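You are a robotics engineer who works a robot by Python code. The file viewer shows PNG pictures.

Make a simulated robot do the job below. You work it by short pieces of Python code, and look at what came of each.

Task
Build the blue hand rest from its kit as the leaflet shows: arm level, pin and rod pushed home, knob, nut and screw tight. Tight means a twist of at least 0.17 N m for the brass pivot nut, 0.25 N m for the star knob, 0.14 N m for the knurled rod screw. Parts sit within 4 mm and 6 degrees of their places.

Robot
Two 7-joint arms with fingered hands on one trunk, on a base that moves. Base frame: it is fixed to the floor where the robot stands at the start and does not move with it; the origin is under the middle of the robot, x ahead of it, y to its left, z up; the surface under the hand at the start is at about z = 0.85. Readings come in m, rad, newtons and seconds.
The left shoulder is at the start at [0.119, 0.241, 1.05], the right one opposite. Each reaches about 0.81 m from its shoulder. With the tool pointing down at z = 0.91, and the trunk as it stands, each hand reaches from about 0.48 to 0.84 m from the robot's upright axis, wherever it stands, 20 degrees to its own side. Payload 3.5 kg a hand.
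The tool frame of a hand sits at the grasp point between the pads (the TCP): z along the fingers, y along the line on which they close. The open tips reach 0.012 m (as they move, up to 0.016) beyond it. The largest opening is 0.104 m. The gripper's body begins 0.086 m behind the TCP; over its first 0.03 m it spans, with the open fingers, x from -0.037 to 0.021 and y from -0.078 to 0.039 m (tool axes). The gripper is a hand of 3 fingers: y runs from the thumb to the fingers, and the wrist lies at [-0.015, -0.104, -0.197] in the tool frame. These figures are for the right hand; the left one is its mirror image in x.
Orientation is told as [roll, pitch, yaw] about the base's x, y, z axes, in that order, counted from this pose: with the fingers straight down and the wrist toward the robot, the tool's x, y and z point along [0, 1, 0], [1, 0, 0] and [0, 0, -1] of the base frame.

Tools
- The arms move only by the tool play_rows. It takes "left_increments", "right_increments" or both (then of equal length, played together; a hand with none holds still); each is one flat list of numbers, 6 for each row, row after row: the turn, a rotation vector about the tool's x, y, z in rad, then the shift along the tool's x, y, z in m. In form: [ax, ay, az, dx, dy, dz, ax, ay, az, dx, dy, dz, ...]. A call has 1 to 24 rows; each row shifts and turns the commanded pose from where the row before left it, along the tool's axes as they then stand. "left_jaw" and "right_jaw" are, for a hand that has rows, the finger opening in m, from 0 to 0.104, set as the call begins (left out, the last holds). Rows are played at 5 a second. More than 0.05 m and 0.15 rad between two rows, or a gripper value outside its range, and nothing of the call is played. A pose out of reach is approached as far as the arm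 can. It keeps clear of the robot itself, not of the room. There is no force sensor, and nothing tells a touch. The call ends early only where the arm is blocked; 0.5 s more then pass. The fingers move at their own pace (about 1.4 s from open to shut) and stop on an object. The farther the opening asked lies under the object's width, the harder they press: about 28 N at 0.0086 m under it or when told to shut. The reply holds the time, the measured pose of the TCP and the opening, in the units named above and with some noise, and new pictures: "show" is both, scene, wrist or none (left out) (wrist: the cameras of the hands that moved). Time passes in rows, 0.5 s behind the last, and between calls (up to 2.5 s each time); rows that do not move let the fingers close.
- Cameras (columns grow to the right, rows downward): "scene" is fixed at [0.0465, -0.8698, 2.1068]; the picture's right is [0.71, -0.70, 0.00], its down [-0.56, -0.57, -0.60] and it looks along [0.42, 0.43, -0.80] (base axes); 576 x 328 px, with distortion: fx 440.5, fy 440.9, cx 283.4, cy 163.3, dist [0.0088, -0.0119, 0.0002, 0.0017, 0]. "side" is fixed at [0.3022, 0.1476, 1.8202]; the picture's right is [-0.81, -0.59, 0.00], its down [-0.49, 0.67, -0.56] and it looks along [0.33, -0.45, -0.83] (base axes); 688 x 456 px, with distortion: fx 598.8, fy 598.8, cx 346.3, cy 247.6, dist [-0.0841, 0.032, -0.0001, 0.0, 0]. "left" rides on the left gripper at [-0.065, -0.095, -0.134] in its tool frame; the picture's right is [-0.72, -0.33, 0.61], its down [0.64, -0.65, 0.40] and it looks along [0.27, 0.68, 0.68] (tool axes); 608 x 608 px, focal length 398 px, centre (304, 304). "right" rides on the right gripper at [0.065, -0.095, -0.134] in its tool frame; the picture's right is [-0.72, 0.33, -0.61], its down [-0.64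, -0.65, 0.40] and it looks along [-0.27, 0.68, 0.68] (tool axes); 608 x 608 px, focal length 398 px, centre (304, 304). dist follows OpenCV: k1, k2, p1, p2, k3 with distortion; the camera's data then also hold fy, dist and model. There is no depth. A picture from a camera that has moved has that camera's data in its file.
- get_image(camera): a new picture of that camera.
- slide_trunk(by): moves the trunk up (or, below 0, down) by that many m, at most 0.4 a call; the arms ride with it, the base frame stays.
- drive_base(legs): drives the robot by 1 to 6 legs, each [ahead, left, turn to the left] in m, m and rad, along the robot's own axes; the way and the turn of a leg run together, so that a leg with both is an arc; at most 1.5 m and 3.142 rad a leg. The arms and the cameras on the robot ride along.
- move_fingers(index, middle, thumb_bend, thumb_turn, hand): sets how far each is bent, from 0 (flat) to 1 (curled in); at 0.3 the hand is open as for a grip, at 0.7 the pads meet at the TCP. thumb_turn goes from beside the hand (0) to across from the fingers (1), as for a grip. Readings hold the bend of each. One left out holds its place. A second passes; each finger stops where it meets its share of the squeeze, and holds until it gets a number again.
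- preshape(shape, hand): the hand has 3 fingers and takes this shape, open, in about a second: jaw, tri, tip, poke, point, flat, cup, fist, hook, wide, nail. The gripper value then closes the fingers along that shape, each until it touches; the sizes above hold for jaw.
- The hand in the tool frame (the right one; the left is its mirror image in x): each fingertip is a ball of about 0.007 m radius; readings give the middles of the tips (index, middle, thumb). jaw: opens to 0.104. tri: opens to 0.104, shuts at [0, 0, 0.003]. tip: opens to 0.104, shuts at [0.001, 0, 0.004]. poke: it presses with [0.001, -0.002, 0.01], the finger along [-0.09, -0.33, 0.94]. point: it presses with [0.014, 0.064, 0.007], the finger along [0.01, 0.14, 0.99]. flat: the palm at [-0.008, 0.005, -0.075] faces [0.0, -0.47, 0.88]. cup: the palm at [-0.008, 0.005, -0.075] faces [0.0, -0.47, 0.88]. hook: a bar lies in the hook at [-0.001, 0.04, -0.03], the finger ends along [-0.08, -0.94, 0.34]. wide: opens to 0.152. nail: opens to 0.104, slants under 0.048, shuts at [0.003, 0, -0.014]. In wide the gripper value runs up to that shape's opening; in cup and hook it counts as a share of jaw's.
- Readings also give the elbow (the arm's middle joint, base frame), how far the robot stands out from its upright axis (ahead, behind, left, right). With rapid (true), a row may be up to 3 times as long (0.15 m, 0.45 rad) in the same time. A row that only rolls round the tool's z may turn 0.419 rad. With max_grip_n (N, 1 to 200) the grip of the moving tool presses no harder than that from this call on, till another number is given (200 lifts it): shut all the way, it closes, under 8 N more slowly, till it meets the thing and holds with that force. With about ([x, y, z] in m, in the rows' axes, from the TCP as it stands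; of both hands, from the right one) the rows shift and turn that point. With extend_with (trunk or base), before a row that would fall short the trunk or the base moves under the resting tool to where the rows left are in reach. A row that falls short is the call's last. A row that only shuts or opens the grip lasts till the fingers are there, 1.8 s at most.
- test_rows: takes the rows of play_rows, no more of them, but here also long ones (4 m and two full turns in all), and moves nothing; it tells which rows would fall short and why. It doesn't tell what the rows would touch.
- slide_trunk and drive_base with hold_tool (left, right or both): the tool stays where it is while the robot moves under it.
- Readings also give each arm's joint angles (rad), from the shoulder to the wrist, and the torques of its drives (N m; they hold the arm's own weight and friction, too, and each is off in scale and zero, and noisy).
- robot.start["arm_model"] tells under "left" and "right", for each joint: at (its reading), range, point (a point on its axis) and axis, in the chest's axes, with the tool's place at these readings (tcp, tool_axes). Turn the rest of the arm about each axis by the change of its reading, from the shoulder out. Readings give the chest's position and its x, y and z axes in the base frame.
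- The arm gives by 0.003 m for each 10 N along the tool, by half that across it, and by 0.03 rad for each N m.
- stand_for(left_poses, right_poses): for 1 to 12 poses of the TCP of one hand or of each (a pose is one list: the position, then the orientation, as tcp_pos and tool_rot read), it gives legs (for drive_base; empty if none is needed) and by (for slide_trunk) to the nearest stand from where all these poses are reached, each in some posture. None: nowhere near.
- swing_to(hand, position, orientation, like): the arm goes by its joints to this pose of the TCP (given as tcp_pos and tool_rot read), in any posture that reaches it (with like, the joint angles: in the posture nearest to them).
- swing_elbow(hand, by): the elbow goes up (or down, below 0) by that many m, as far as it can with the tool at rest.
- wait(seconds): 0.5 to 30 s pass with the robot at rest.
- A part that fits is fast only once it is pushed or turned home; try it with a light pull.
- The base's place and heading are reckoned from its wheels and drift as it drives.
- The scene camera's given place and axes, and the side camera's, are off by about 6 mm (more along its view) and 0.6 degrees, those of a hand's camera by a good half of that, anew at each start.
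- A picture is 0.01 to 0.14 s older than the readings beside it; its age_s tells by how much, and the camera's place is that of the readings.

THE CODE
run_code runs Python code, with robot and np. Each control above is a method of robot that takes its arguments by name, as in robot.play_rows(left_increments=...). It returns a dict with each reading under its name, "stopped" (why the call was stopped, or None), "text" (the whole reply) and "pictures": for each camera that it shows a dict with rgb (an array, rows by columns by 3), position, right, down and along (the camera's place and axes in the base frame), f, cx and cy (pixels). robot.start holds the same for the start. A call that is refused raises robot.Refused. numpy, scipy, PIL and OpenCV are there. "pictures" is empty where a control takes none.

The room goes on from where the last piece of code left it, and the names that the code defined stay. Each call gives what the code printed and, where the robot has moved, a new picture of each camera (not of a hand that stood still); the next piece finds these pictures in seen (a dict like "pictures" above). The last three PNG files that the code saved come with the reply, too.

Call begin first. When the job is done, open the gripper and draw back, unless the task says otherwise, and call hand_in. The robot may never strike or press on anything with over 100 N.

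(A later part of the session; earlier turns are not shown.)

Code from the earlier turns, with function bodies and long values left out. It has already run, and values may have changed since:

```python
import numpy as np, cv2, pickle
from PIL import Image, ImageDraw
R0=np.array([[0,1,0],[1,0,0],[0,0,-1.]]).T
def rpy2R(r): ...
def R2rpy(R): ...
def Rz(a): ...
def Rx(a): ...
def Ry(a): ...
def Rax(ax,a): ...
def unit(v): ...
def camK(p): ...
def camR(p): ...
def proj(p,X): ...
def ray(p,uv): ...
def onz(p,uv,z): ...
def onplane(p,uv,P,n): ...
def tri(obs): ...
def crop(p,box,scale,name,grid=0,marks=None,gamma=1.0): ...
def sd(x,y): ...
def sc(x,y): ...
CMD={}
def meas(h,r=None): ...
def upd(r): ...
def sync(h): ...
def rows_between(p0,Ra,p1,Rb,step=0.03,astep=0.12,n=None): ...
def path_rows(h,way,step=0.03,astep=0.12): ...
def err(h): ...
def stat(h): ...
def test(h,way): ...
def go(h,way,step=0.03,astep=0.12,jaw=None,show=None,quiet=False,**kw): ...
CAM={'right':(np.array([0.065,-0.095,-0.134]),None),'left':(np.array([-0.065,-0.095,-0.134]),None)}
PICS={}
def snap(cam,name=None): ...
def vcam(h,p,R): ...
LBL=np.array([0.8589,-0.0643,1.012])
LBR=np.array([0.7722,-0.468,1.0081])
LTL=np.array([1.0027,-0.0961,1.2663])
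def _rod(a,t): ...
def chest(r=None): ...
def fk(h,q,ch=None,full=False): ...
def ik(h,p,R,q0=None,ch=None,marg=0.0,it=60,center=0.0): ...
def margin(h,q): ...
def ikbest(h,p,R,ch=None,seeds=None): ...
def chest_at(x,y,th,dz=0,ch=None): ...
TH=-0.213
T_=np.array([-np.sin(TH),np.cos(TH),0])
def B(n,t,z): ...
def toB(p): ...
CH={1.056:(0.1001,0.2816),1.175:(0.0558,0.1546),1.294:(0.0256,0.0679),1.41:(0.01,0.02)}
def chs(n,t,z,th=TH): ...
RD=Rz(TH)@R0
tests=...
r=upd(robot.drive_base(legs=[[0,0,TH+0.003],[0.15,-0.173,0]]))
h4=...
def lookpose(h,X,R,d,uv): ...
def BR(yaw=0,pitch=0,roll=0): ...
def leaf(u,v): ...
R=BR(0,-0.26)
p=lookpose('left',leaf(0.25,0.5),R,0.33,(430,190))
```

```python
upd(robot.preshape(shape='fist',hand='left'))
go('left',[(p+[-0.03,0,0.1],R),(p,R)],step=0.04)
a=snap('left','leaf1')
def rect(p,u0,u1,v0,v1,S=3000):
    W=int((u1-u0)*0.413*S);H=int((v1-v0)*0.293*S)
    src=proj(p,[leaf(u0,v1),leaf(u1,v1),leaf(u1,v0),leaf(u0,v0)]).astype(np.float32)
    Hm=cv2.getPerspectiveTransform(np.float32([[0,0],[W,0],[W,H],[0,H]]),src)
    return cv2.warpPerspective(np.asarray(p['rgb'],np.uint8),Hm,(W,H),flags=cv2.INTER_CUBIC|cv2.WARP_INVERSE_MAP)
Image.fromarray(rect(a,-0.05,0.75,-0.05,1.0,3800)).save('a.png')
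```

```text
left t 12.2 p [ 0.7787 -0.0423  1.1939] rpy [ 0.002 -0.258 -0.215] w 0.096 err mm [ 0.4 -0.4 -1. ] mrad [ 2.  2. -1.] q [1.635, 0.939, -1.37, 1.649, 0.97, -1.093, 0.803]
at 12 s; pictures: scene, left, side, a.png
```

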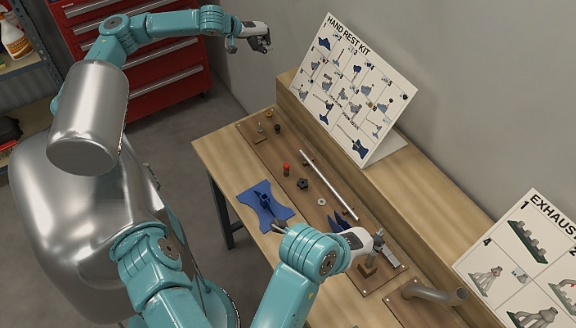

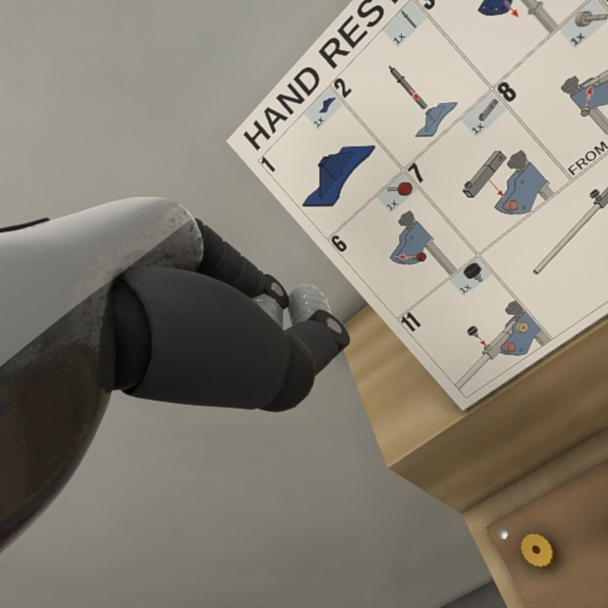

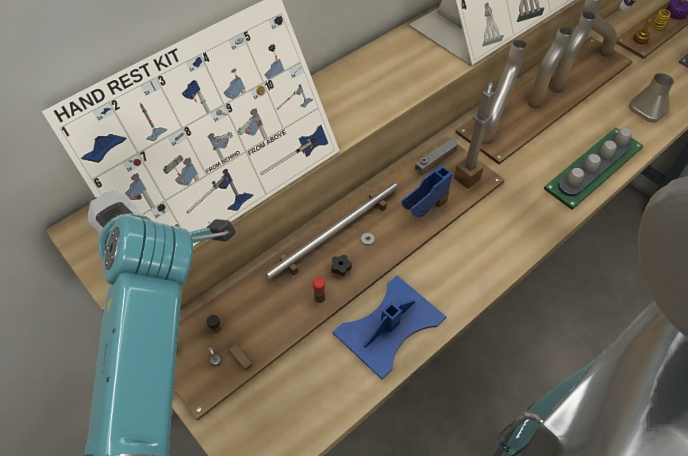

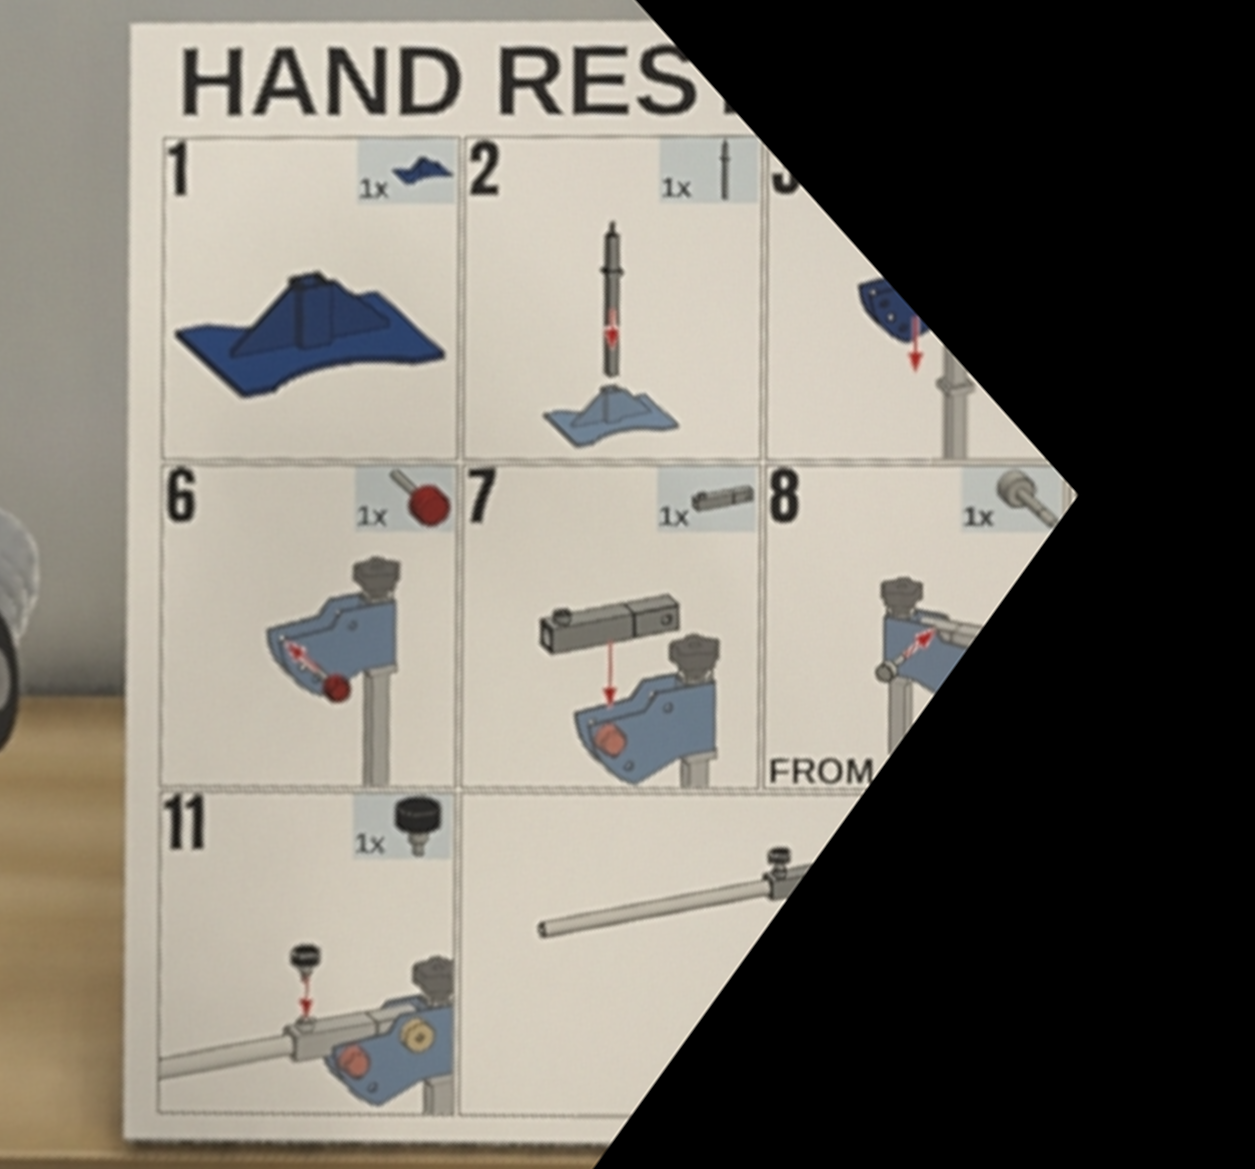

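```python
def avg(cam,n=4,name=None):
    ps=[snap(cam) for i in range(n)];p=dict(ps[0])
    p['rgb']=np.mean([np.asarray(q['rgb'],float) for q in ps],0).round().astype(np.uint8)
    for k in('position','right','down','along'): p[k]=np.mean([q[k] for q in ps],0)
    if name: PICS[name]=p
    return p
R=BR(0,-0.26)
for i,(u,v) in enumerate([(0.3,0.45),(0.6,0.68),(0.85,0.6),(0.72,0.25)]):
    p=lookpose('left',leaf(u,v),R,0.25,(430,190))
    go('left',[(p,R)],step=0.04)
    avg('left',3,'leaf%d'%(i+2))
Image.fromarray(rect(PICS['leaf2'],0.03,0.66,0.02,0.65,5000)).save('a.png')
Image.fromarray(rect(PICS['leaf3'],0.40,0.95,0.28,0.92,5500)).save('b.png')
Image.fromarray(rect(PICS['leaf5'],0.35,1.05,-0.02,0.62,4800)).save('c.png')
```

```text
left t 13.3 p [ 0.8316 -0.0874  1.1414] rpy [ 0.002 -0.256 -0.215] w 0.096 err mm [-0.2 -2.  -1.2] mrad [ 3.  3. -1.] q [1.602, 0.728, -1.456, 1.358, 0.925, -0.951, 0.799]
left t 14.6 p [ 0.8401 -0.215   1.1986] rpy [ 0.002 -0.256 -0.215] w 0.096 err mm [ 1.3 -1.2 -1.3] mrad [ 3.  3. -1.] q [1.717, 0.332, -1.457, 1.03, 0.942, -1.056, 0.822]
left t 15.7 p [ 0.8046 -0.3113  1.1804] rpy [ 0.002 -0.256 -0.211] w 0.096 err mm [-1.   0.9  1.8] mrad [3. 4. 3.] q [1.684, 0.098, -1.463, 0.937, 0.829, -1.11, 0.974]
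left t 16.9 p [ 0.7675 -0.2495  1.0904] rpy [-0.001 -0.262 -0.212] w 0.096 err mm [ 0.9 -0.9  0.3] mrad [-1. -2.  1.] q [1.531, 0.394, -1.541, 1.417, 0.635, -1.129, 1.234]
at 17 s; pictures: scene, left, side, a.png, b.png, c.png
```

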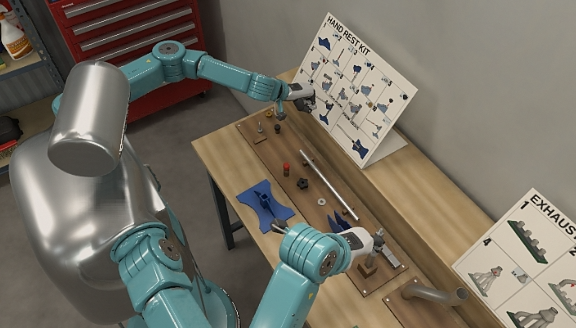

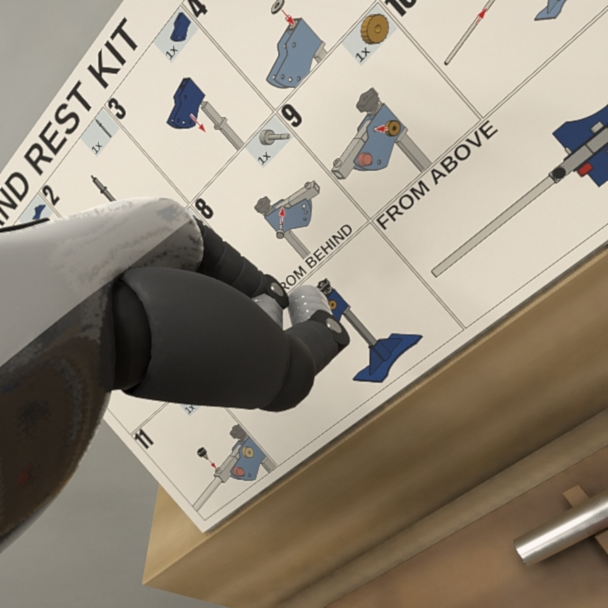

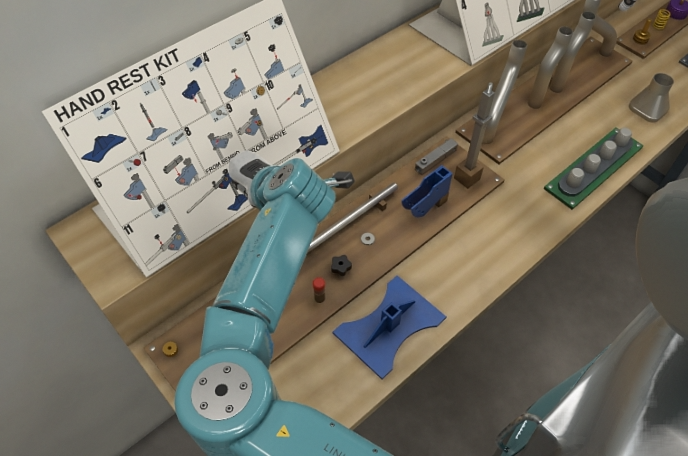

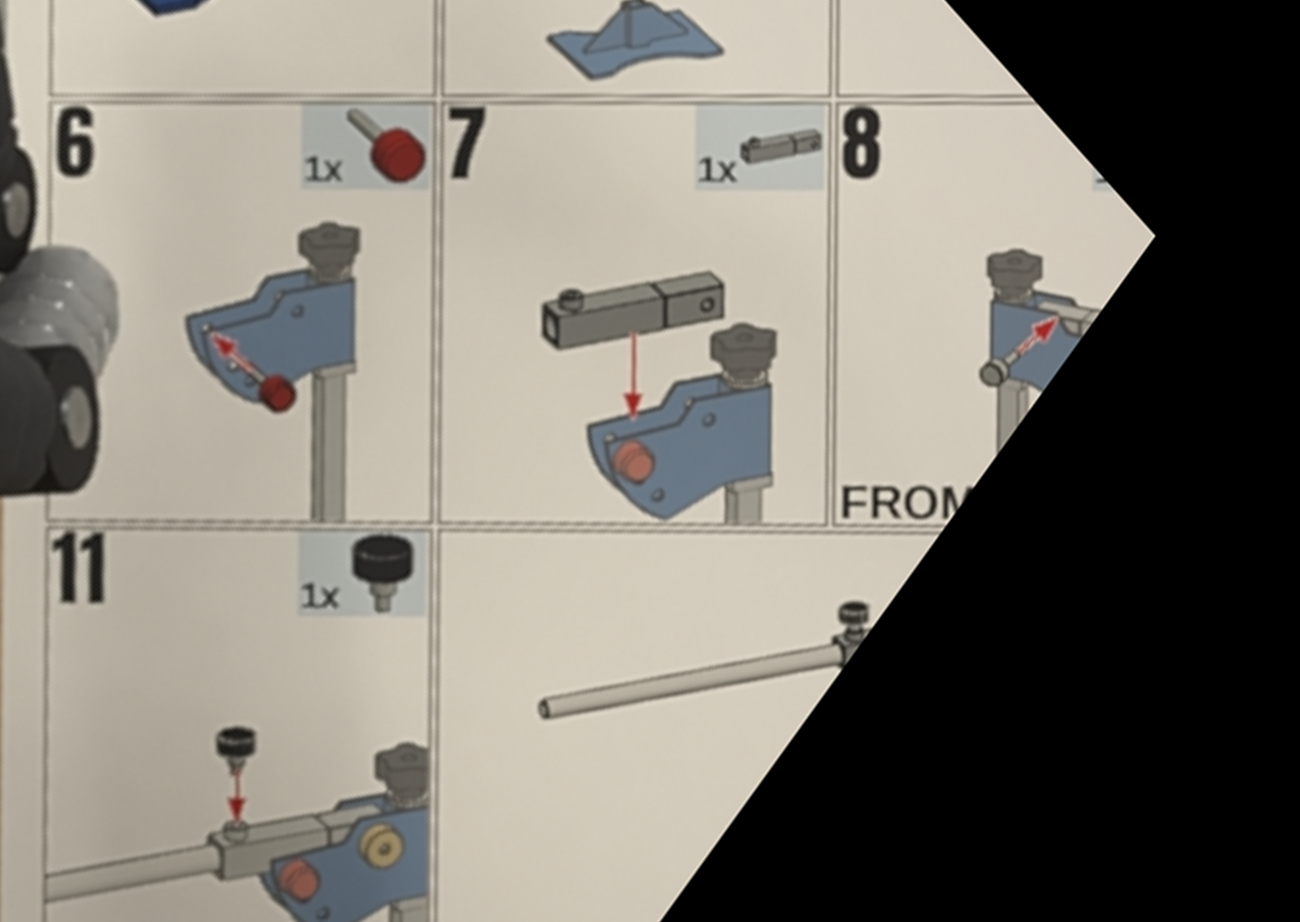

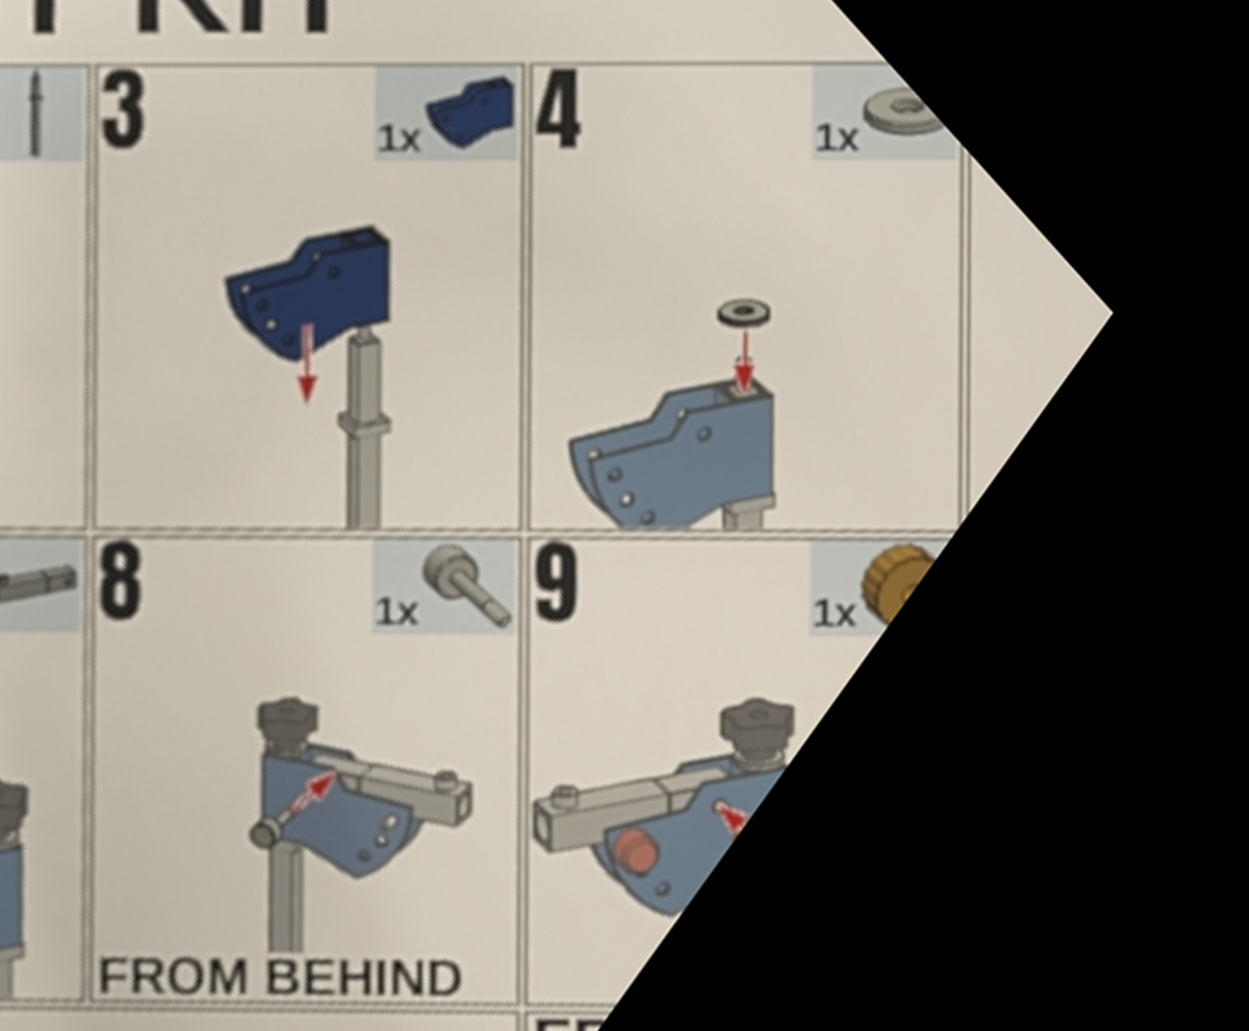

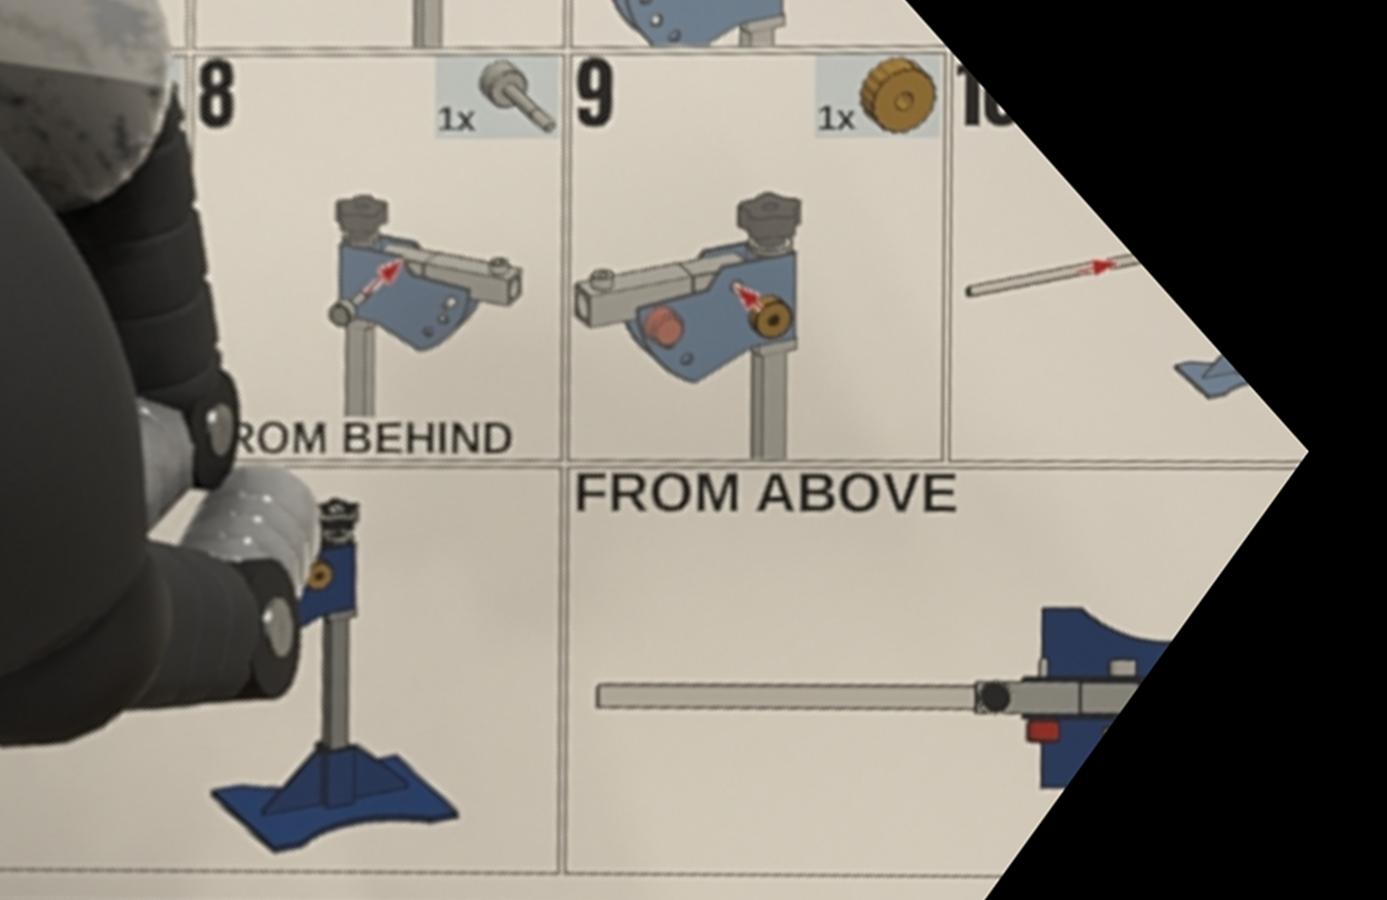

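```python
for i,(u,v) in enumerate([(0.95,0.2),(0.52,0.2)]):
    p=lookpose('left',leaf(u,v),R,0.25,(430,190))
    go('left',[(p,R)],step=0.04)
    avg('left',3,'leaf%d'%(i+6))
Image.fromarray(rect(PICS['leaf4'],0.62,1.08,0.28,0.92,5500)).save('a.png')
Image.fromarray(rect(PICS['leaf6'],0.62,1.08,0.0,0.62,6000)).save('b.png')
Image.fromarray(rect(PICS['leaf7'],0.25,0.7,-0.02,0.34,7000)).save('c.png')
```

```text
left t 18.0 p [ 0.7406 -0.3407  1.0789] rpy [ 0.001 -0.26  -0.212] w 0.096 err mm [ 1.2 -0.9  2.4] mrad [ 1. -0.  1.] q [1.513, 0.119, -1.55, 1.23, 0.588, -1.192, 1.306]
left t 19.5 p [ 0.7788 -0.1667  1.0754] rpy [ 0.001 -0.261 -0.215] w 0.096 err mm [ 2.1 -0.4 -2.7] mrad [ 1. -1. -2.] q [1.517, 0.628, -1.562, 1.545, 0.653, -1.026, 1.185]
at 20 s; pictures: scene, left, side, a.png, b.png, c.png
```

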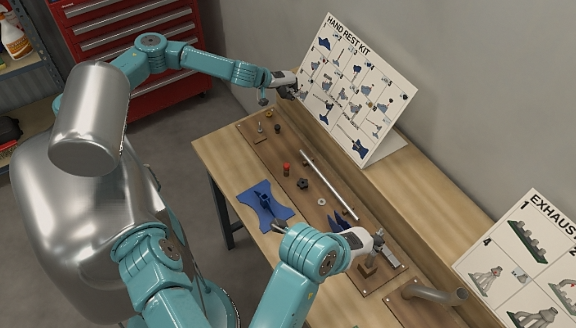

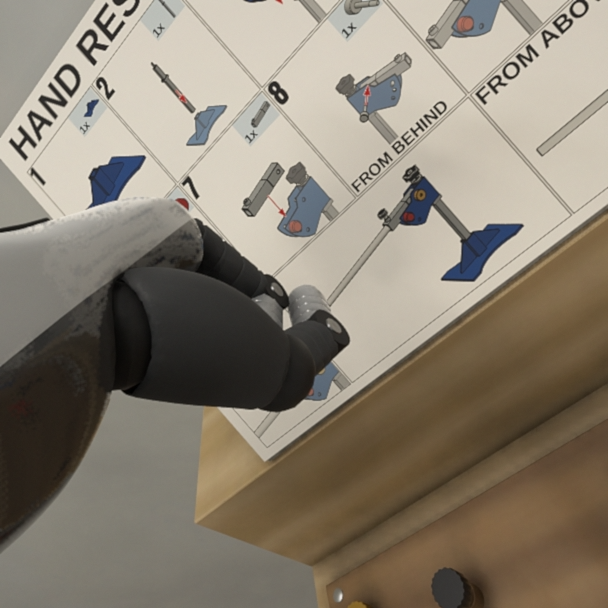

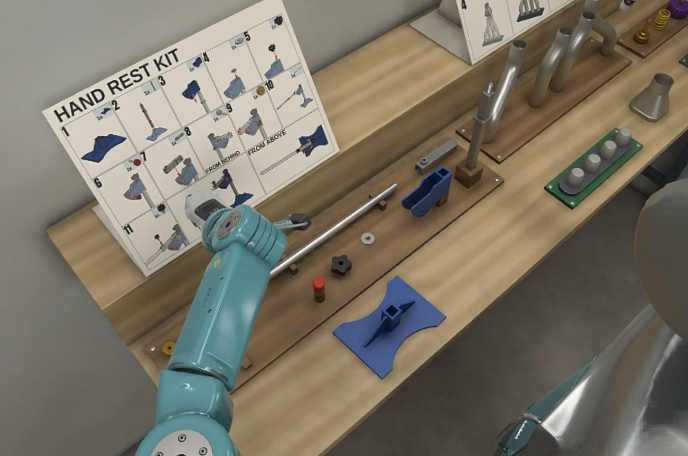

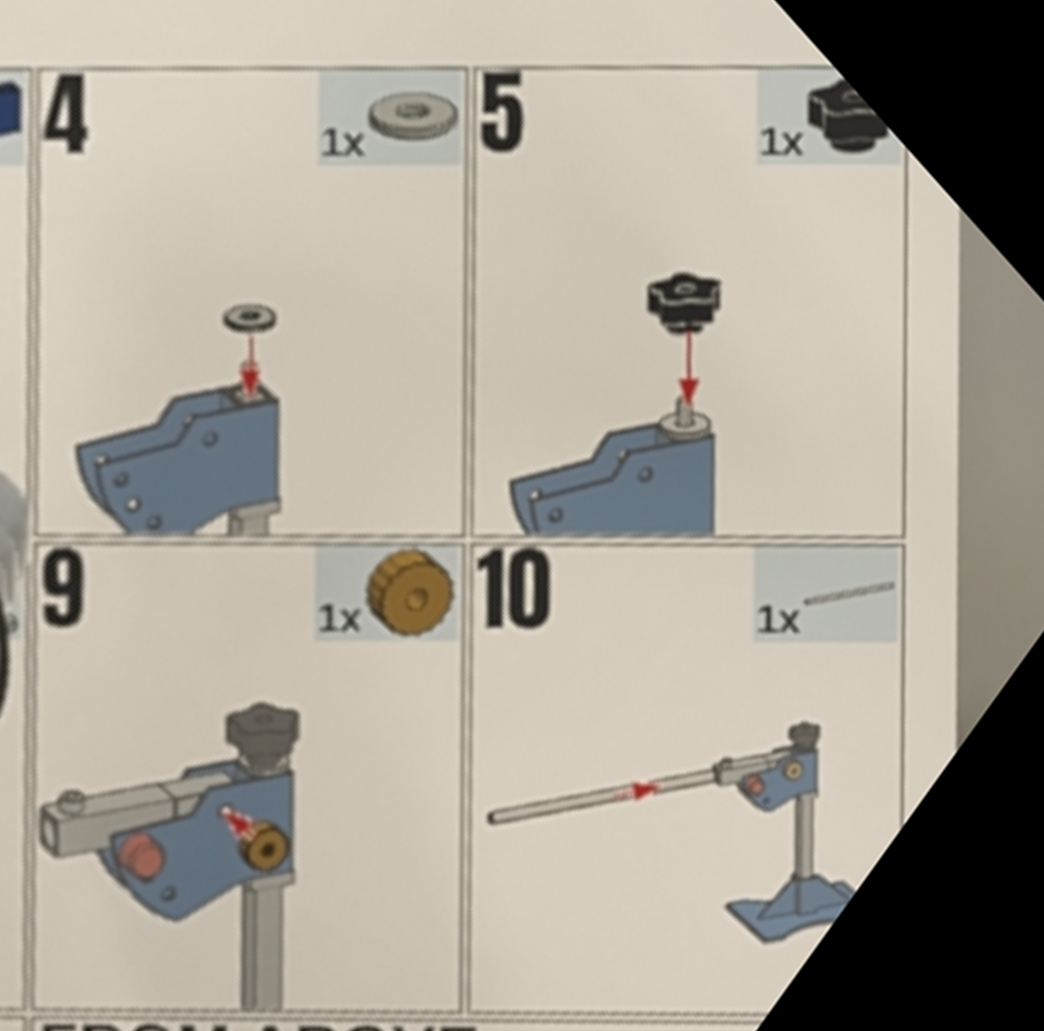

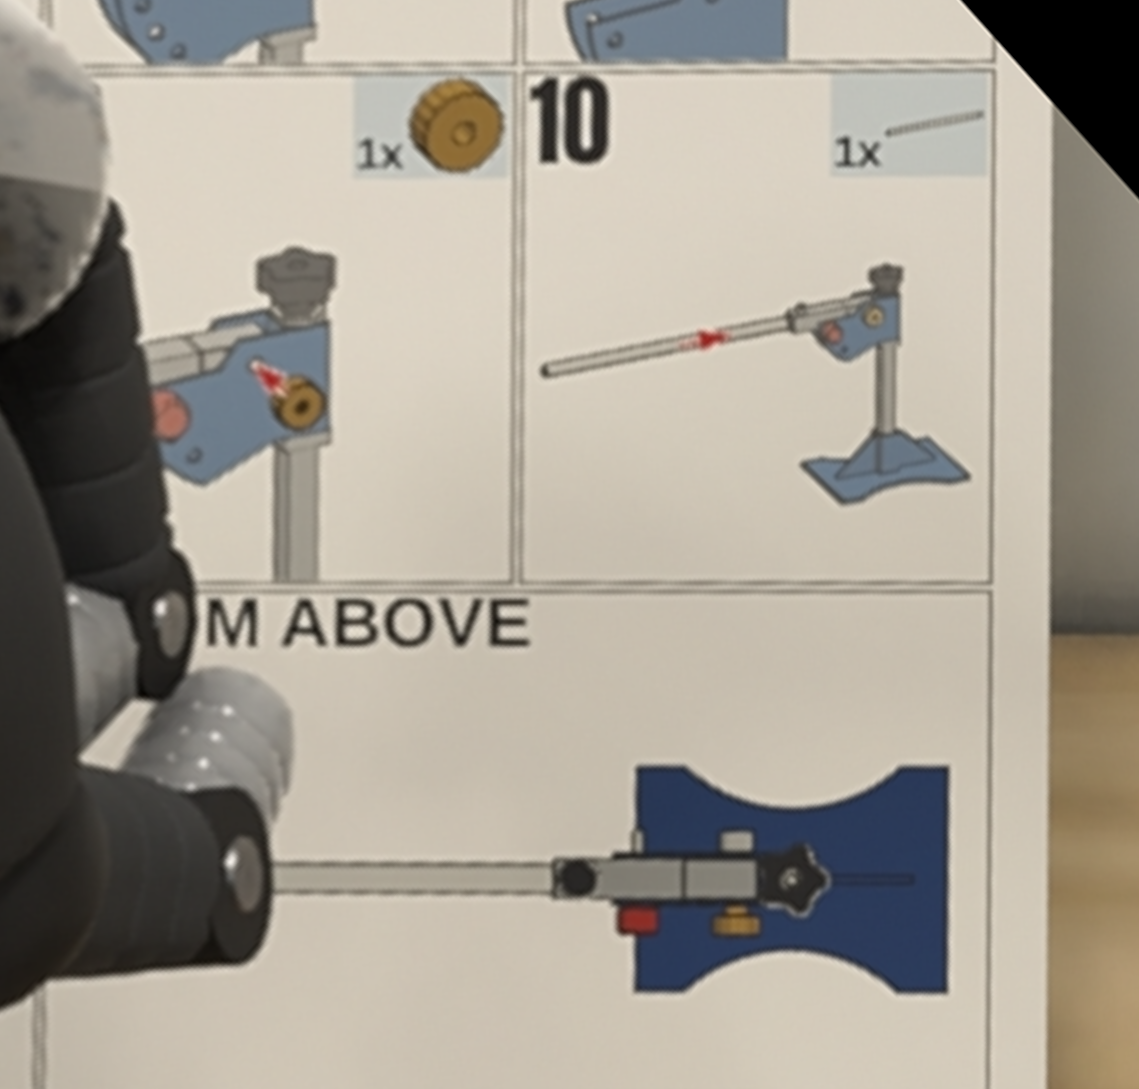

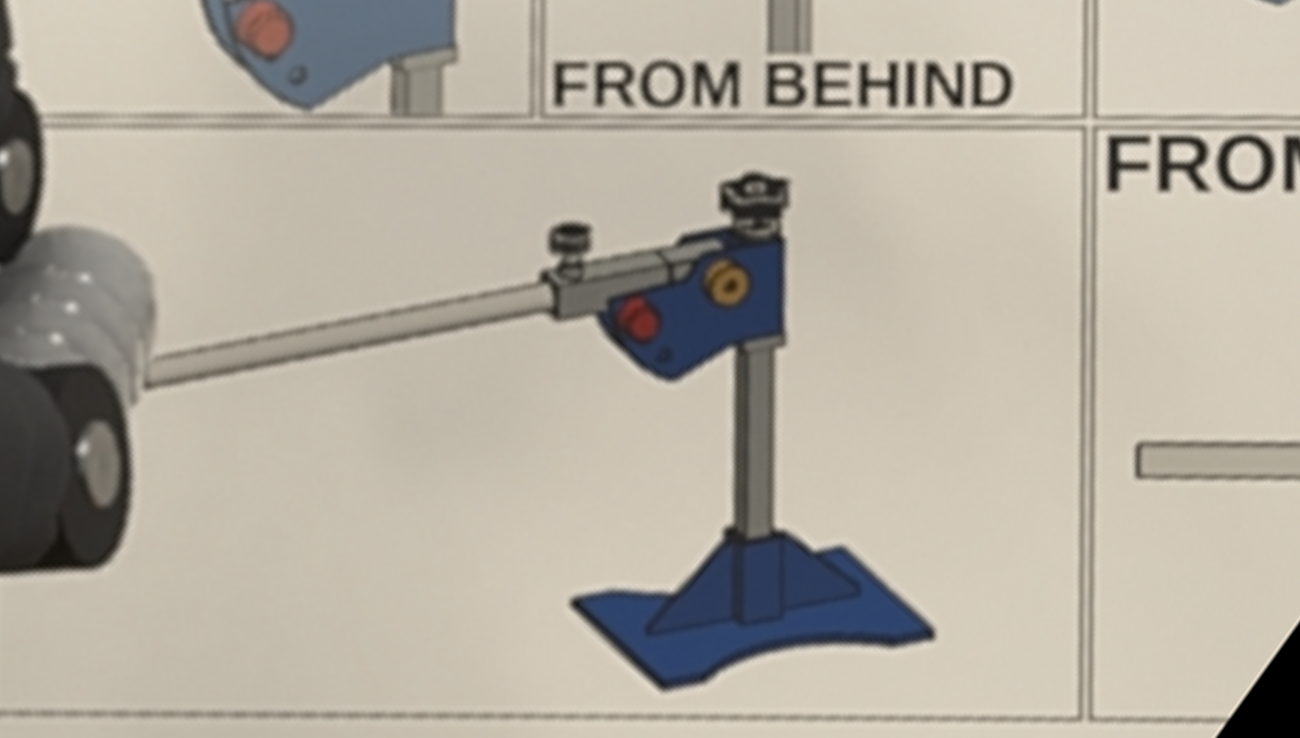

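```python
def calposes(h):
    out=[];sg=1 if h=='left' else -1
    uv=(400,210) if h=='left' else (208,210)
    for yaw,pitch,roll,d,u,v in [(0,-0.26,0,0.40,0.5,0.5),(0,-0.26,0.7,0.36,0.5,0.5),(0.35,-0.26,0.4,0.34,0.4,0.5),(0.35,-0.5,-0.3,0.36,0.4,0.6),(0,-0.26,-0.7,0.34,0.5,0.5),(-0.45,-0.3,-0.4,0.36,0.55,0.5),(-0.5,-0.1,0.3,0.34,0.5,0.5),(0,0.1,0,0.38,0.5,0.4),(0,-0.6,0.2,0.34,0.5,0.6)]:
        R=BR(sg*yaw,pitch);v_=R@CAM[h][1][:,2];R=Rax(v_,sg*roll)@R
        if h=='right': u=1-u
        out.append((lookpose(h,leaf(u,v),R,d,uv),R))
    return out
for h in('left','right'):
  for p,R in calposes(h):
    m,q=ikbest(h,p,R);print(h,toB(p),round(m,2),q.round(2),toB(fk(h,q,full=True)[2][3]))
```

```text
left [ 0.7046 -0.0015  1.2257] 0.58 [ 1.81  0.77 -1.45  1.94  0.94 -1.39  1.19] [0.4259 0.257  1.3351]
left [ 0.7888 -0.013   1.2866] 0.56 [ 1.97  0.31 -1.52  1.14  1.13 -1.44  0.22] [0.4731 0.1314 1.3895]
left [ 0.7615 -0.0154  1.2426] 0.46 [ 1.98  0.35 -1.67  1.36  1.08 -1.55  0.98] [0.4705 0.1436 1.3882]
left [ 0.7254 -0.0524  1.1478] 0.4 [ 0.67  0.   -0.56  1.95 -0.57 -1.57  0.95] [0.3847 0.0521 1.0569]
left [ 0.7318 -0.0546  1.1253] 0.52 [ 1.14  0.66 -1.14  2.    0.23 -1.35  1.85] [0.4229 0.2308 1.1795]
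left [0.7669 0.0369 1.1517] 0.86 [ 1.39  0.95 -1.25  1.66  1.17 -0.66  0.71] [0.3878 0.2965 1.2514]
left [0.8508 0.0531 1.254 ] 0.25 [ 1.86  0.18 -1.18  0.29  1.43 -1.26 -0.67] [0.4852 0.0959 1.3689]
left [ 0.7482 -0.0026  1.2577] 0.54 [ 1.95  0.49 -1.5   1.25  1.39 -1.47  0.77] [0.4592 0.1836 1.3797]
left [ 0.7653 -0.0009  1.1876] 0.62 [ 1.52  0.71 -1.38  1.89  0.39 -1.28  1.1 ] [0.4393 0.243  1.2674]
right [ 0.7032 -0.173   1.2252] 0.55 [ 1.93  0.24 -1.6   1.66  0.96 -1.46  1.46] [ 0.4805 -0.4585  1.3768]
right [ 0.787  -0.1624  1.2859] 0.0 [ 1.94 -0.4  -1.18  0.29  0.79 -1.41  0.05] [ 0.4456 -0.2714  1.3804]
right [ 0.7605 -0.1591  1.2413] 0.16 [ 1.93 -0.24 -1.59  0.74  1.03 -1.58  0.93] [ 0.4675 -0.3138  1.3727]
right [ 0.7251 -0.1218  1.1466] 0.21 [ 1.11 -0.17 -1.12  1.45 -0.36 -1.8   1.52] [ 0.4526 -0.336   1.1554]
right [ 0.731  -0.1197  1.1256] 0.48 [ 1.22  0.12 -1.26  1.66  0.08 -1.52  1.93] [ 0.4732 -0.4233  1.1761]
right [ 0.7651 -0.2118  1.152 ] 0.87 [ 1.37  0.53 -1.23  1.65  0.72 -0.91  1.12] [ 0.4596 -0.5434  1.2283]
right [ 0.8487 -0.229   1.2537] -0.02 [ 1.81 -0.11 -0.92  0.33  1.01 -1.25 -0.37] [ 0.4832 -0.3571  1.3587]
right [ 0.7468 -0.1718  1.2578] 0.4 [ 1.96 -0.   -1.5   0.88  1.35 -1.48  0.89] [ 0.4787 -0.3839  1.3886]
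right [ 0.764  -0.174   1.1866] 0.56 [ 1.64  0.19 -1.54  1.59  0.39 -1.45  1.28] [ 0.4947 -0.4437  1.2931]
at 20 s; pictures: none, as the robot has not moved
```

```python
def snapm(cam,name=None,n=2):
    # settle, then average several readings and pictures
    ps=[];rs=[]
    r=upd(robot.wait(seconds=0.5));rs.append(r)
    p=avg(cam,n)
    p['tool']=meas(cam,r);p['cmd']=CMD[cam];p['q']=r[cam+'_joint angles']
    # tool pose implied by the (averaged) camera data
    if name: PICS[name]=p
    return p
cp=calposes('left')
for i in [0,1,2,7,5,4,8]:
    p,R=cp[i]
    t=test('left',[(p,R)])
    if 'every row' not in t: print(i,t);continue
    r=go('left',[(p,R)],step=0.04,astep=0.14)
    snapm('left','cl%d'%i)
ims=[Image.fromarray(PICS[k]['rgb']).resize((304,304)) for k in PICS if k.startswith('cl')]
def sheet(ims,cols,name):
    w=max(i.width for i in ims);h=max(i.height for i in ims);S=Image.new('RGB',(w*cols,h*((len(ims)+cols-1)//cols)))
    for k,i in enumerate(ims): S.paste(i,((k%cols)*w,(k//cols)*h))
    S.save(name)
sheet(ims,4,'a.png')
```

```text
left t 21.1 p [ 0.6875 -0.1487  1.2293] rpy [ 0.001 -0.263 -0.212] w 0.096 err mm [-0.8  1.8  3.6] mrad [ 0. -3.  1.] q [1.789, 0.775, -1.429, 1.946, 0.927, -1.403, 1.187]
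left t 23.0 p [ 0.7676 -0.1774  1.2872] rpy [ 0.535  0.051 -0.623] w 0.096 err mm [-0.6  2.1  0.6] mrad [ 4.  2. -3.] q [1.962, 0.309, -1.515, 1.141, 1.124, -1.445, 0.218]
left t 24.8 p [ 0.7412 -0.1754  1.242 ] rpy [ 0.32  -0.112 -0.115] w 0.096 err mm [ 0.1  0.7 -0.6] mrad [-2. -1.  2.] q [1.894, 0.354, -1.546, 1.361, 0.974, -1.614, 0.949]
left t 26.6 p [ 0.7303 -0.161   1.2586] rpy [-0.004  0.096 -0.211] w 0.096 err mm [-0.4 -0.3  0.9] mrad [-5. -3.  2.] q [1.885, 0.483, -1.382, 1.255, 1.306, -1.529, 0.757]
left t 28.4 p [ 0.7562 -0.1271  1.1505] rpy [-0.368 -0.359 -0.363] w 0.096 err mm [-1.2 -1.  -1.2] mrad [ 3. -6. -1.] q [1.396, 0.951, -1.274, 1.656, 1.162, -0.644, 0.714]
left t 30.4 p [ 0.7032 -0.2074  1.1257] rpy [-0.639 -0.291  0.318] w 0.096 err mm [-0.5  0.7  0.4] mrad [-4. -3.  4.] q [1.15, 0.668, -1.169, 2.0, 0.23, -1.342, 1.881]
left t 32.7 p [ 0.7489 -0.1616  1.1884] rpy [ 0.225 -0.53  -0.365] w 0.096 err mm [1.1 1.  0.8] mrad [ 5. -0.  4.] q [1.504, 0.71, -1.374, 1.888, 0.377, -1.288, 1.093]
at 33 s; pictures: scene, left, side, a.png
```

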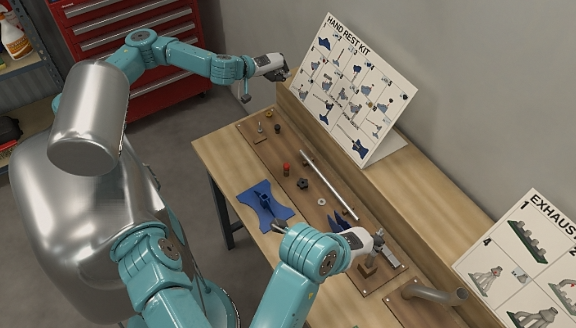

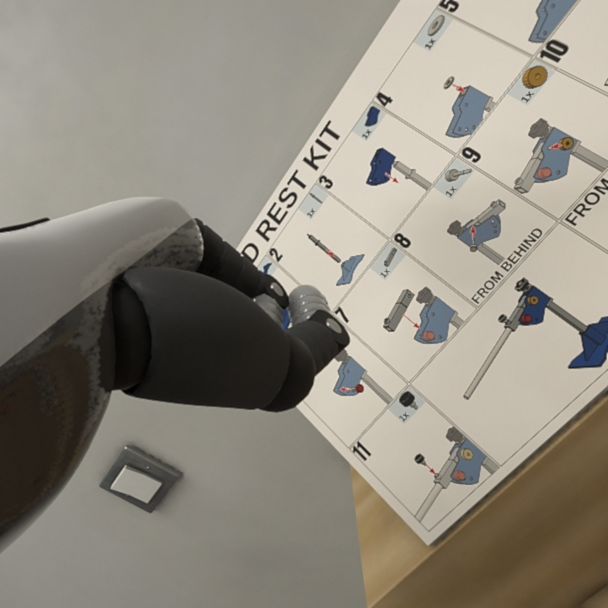

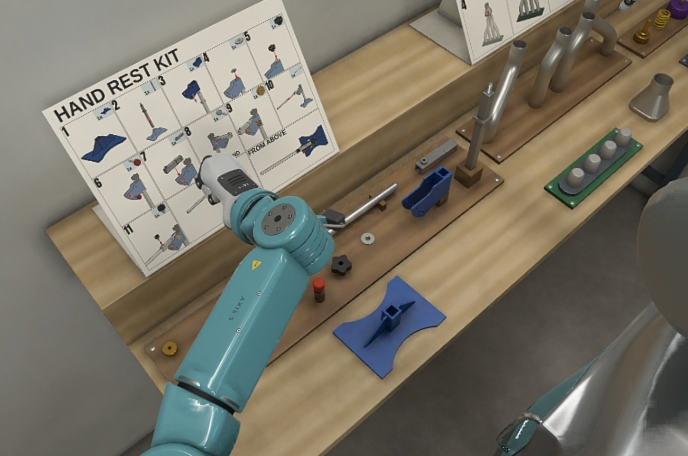

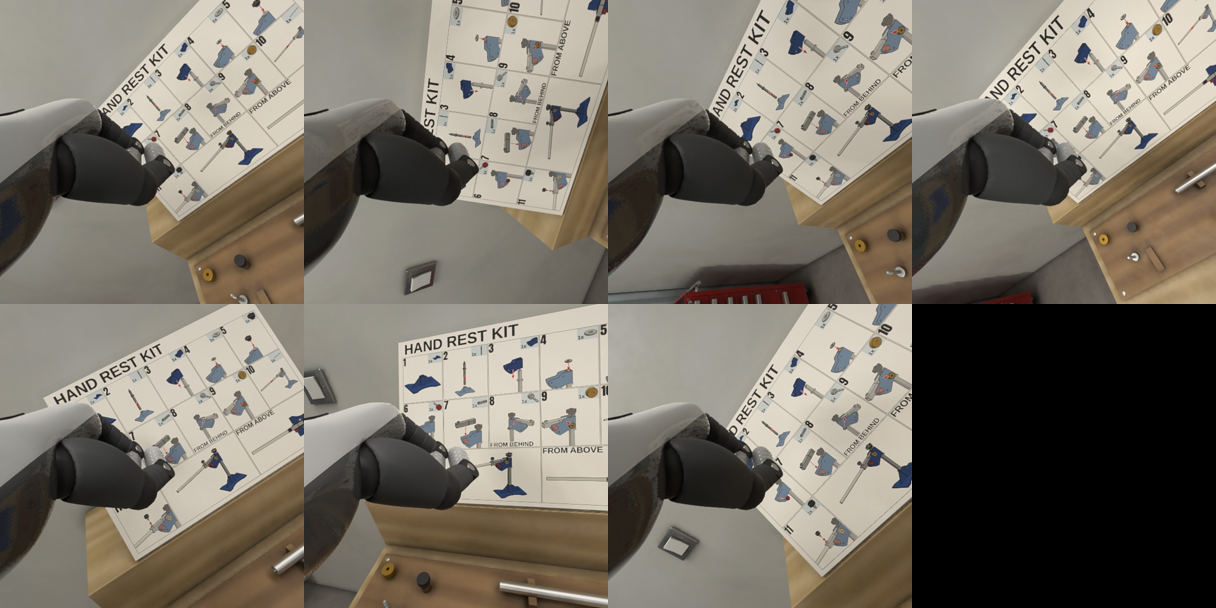

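```python
E=[]
for i in range(8):
    upd(robot.wait(seconds=0.5));e,a=err('left');E.append(np.r_[e,a]*1000)
print(np.array(E).round(1))
C_=np.array([snap('left')['position'] for i in range(5)]);print((C_-C_.mean(0))*1000)
go('left',[(B(0.6,0.2,1.22),BR())],step=0.04,astep=0.14)
upd(robot.preshape(shape='fist',hand='right'))
cp=[(p-0.1*T_,R) for p,R in calposes('right')]
go('right',[(B(0.62,-0.4,1.32),BR(0,-0.2))],step=0.04)
for i in [0,1,2,7,5,4,8]:
    p,R=cp[i]
    t=test('right',[(p,R)])
    if 'every row' not in t: print(i,t);continue
    r=go('right',[(p,R)],step=0.04,astep=0.14)
    snapm('right','cr%d'%i)
sheet([Image.fromarray(PICS[k]['rgb']).resize((304,304)) for k in PICS if k.startswith('cr')],4,'a.png')
```

```text
[[0.9 0.7 0.8 1.9 0.2 3.1]
 [0.9 0.7 0.8 1.9 0.2 3.1]
 [0.9 0.8 0.9 1.9 0.2 3.1]
 [0.9 0.7 0.9 1.9 0.2 3.1]
 [0.9 0.7 0.9 1.9 0.2 3.1]
 [0.9 0.7 0.9 1.9 0.2 3.1]
 [0.9 0.7 0.9 1.9 0.2 3.1]
 [0.9 0.7 0.9 1.9 0.2 3.1]]
[[0. 0. 0.]
 [0. 0. 0.]
 [0. 0. 0.]
 [0. 0. 0.]
 [0. 0. 0.]]
left t 39.2 p [0.6294 0.0658 1.2199] rpy [-0.001  0.    -0.217] w 0.096 err mm [ 0.7 -2.8 -0.1] mrad [-1.  0. -4.] q [1.597, 1.354, -1.094, 2.021, 1.361, -1.452, 0.644]
right t 42.8 p [ 0.5191 -0.5239  1.3199] rpy [ 0.003 -0.202 -0.216] w 0.096 err mm [-2.3 -1.9 -0.1] mrad [ 2. -3. -2.] q [-0.178, 2.396, 0.658, 2.07, 1.637, -0.916, 1.143]
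0 right hand would fall short: row 1 (row 1: joint 1, 2 at its end (1 is at the shoulder); short by 0.006 m and 0.0 rad; another posture of the arm reaches the last pose; with extend_with the robot looks for a place from which the rows are in reach)
right fingertips at the last pose, as now bent (base frame): [[0.61, -0.407, 1.28], [0.605, -0.421, 1.279], [0.645, -0.4, 1.25]]
1 right hand would fall short: row 1 (row 1: joint 2 at its end (1 is at the shoulder); short by 0.113 m and 0.349 rad; another posture of the arm reaches the last pose; with extend_with the robot looks for a place from which the rows are in reach)
right fingertips at the last pose, as now bent (base frame): [[0.704, -0.391, 1.334], [0.704, -0.404, 1.341], [0.726, -0.394, 1.293]]
2 right hand would fall short: row 1 (row 1: joint 2 at its end (1 is at the shoulder); short by 0.109 m and 0.175 rad; another posture of the arm reaches the last pose; with extend_with the robot looks for a place from which the rows are in reach)
right fingertips at the last pose, as now bent (base frame): [[0.684, -0.389, 1.294], [0.677, -0.402, 1.298], [0.711, -0.396, 1.256]]
7 right hand would fall short: row 1 (row 1: joint 2 at its end (1 is at the shoulder); short by 0.071 m and 0.105 rad; another posture of the arm reaches the last pose; with extend_with the robot looks for a place from which the rows are in reach)
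right fingertips at the last pose, as now bent (base frame): [[0.673, -0.419, 1.316], [0.667, -0.433, 1.316], [0.695, -0.41, 1.276]]
right t 44.4 p [ 0.681  -0.4672  1.1535] rpy [ 0.375 -0.355 -0.066] w 0.096 err mm [-0.9 -0.7  1.5] mrad [ 2.  0. -0.] q [-1.063, 2.431, 0.906, 1.702, 0.764, -0.321, 1.658]
4 right hand would fall short: row 1 (row 1: joint 1, 2 at its end (1 is at the shoulder); short by 0.044 m and 0.279 rad; another posture of the arm reaches the last pose; with extend_with the robot looks for a place from which the rows are in reach)
right fingertips at the last pose, as now bent (base frame): [[0.633, -0.379, 1.172], [0.625, -0.388, 1.162], [0.676, -0.373, 1.157]]
8 right hand would fall short: row 1 (row 1: joint 1, 2 at its end (1 is at the shoulder); short by 0.016 m and 0.192 rad; another posture of the arm reaches the last pose; with extend_with the robot looks for a place from which the rows are in reach)
right fingertips at the last pose, as now bent (base frame): [[0.657, -0.41, 1.232], [0.652, -0.425, 1.233], [0.697, -0.407, 1.21]]
at 45 s; pictures: scene, right, left, side, a.png
```

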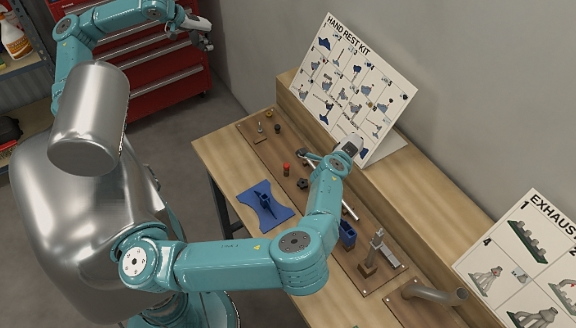

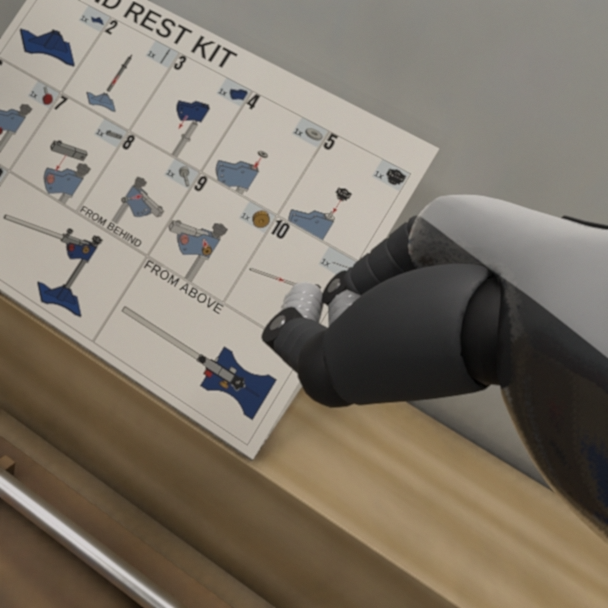

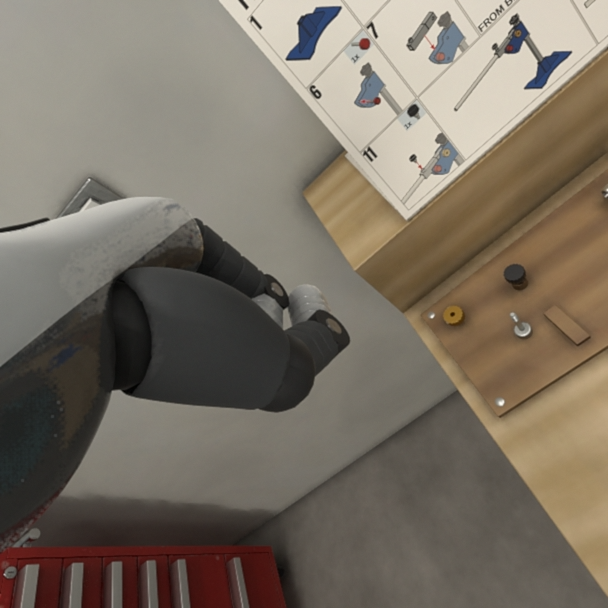

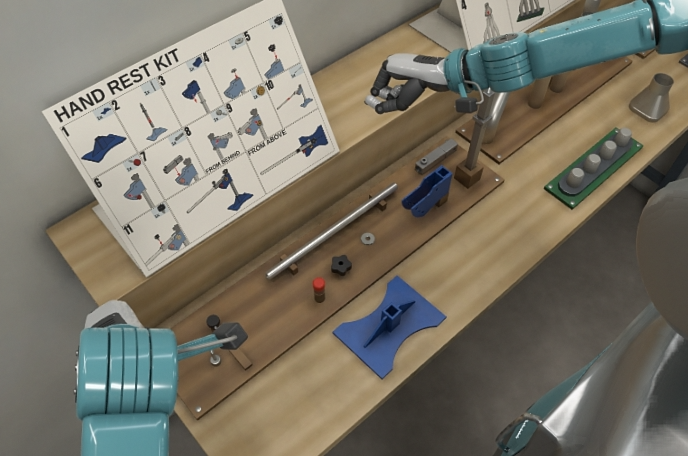

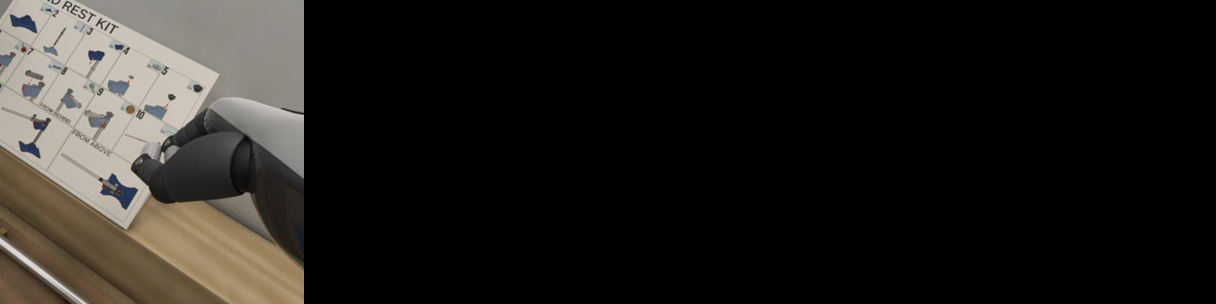

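```python
p=B(0.64,-0.42,1.36);R=BR(0,-0.2)
go('right',[(CMD['right'][0]+[0,0,0.1],None),(p,R)],step=0.04)
q,e=ik('right',p,R,[1.7,0.9,-1.3,1.8,1.0,-1.3,1.0],center=0.4);print(q,e)
def swing(h,p,R,like=None):
    kw={} if like is None else {'like':[float(x) for x in like]}
    r=upd(robot.swing_to(hand=h,position=[float(x) for x in p],orientation=[float(x) for x in R2rpy(R)],**kw))
    CMD[h]=(np.array(p,float),R);stat(h)
    if r.get('stopped'): sync(h)
    return r
r=swing('right',p,R,q)
```

```text
right t 47.0 p [ 0.5349 -0.5457  1.359 ] rpy [ 0.006 -0.203 -0.208] w 0.096 err mm [-1.9  0.1 -1. ] mrad [ 5. -4.  6.] q [-0.248, 2.34, 0.789, 1.894, 1.716, -1.028, 0.941]
[ 2.1765  0.9371 -1.4031  1.877   1.3739 -1.5463  0.9265] 1.279420567074161e-07
right t 51.8 p [ 0.5383 -0.5461  1.3599] rpy [ 0.002 -0.199 -0.211] w 0.096 err mm [ 1.5 -0.3 -0.1] mrad [2. 1. 2.] q [2.119, 0.934, -1.33, 1.88, 1.351, -1.58, 0.916]
at 52 s; pictures: scene, right, side
```

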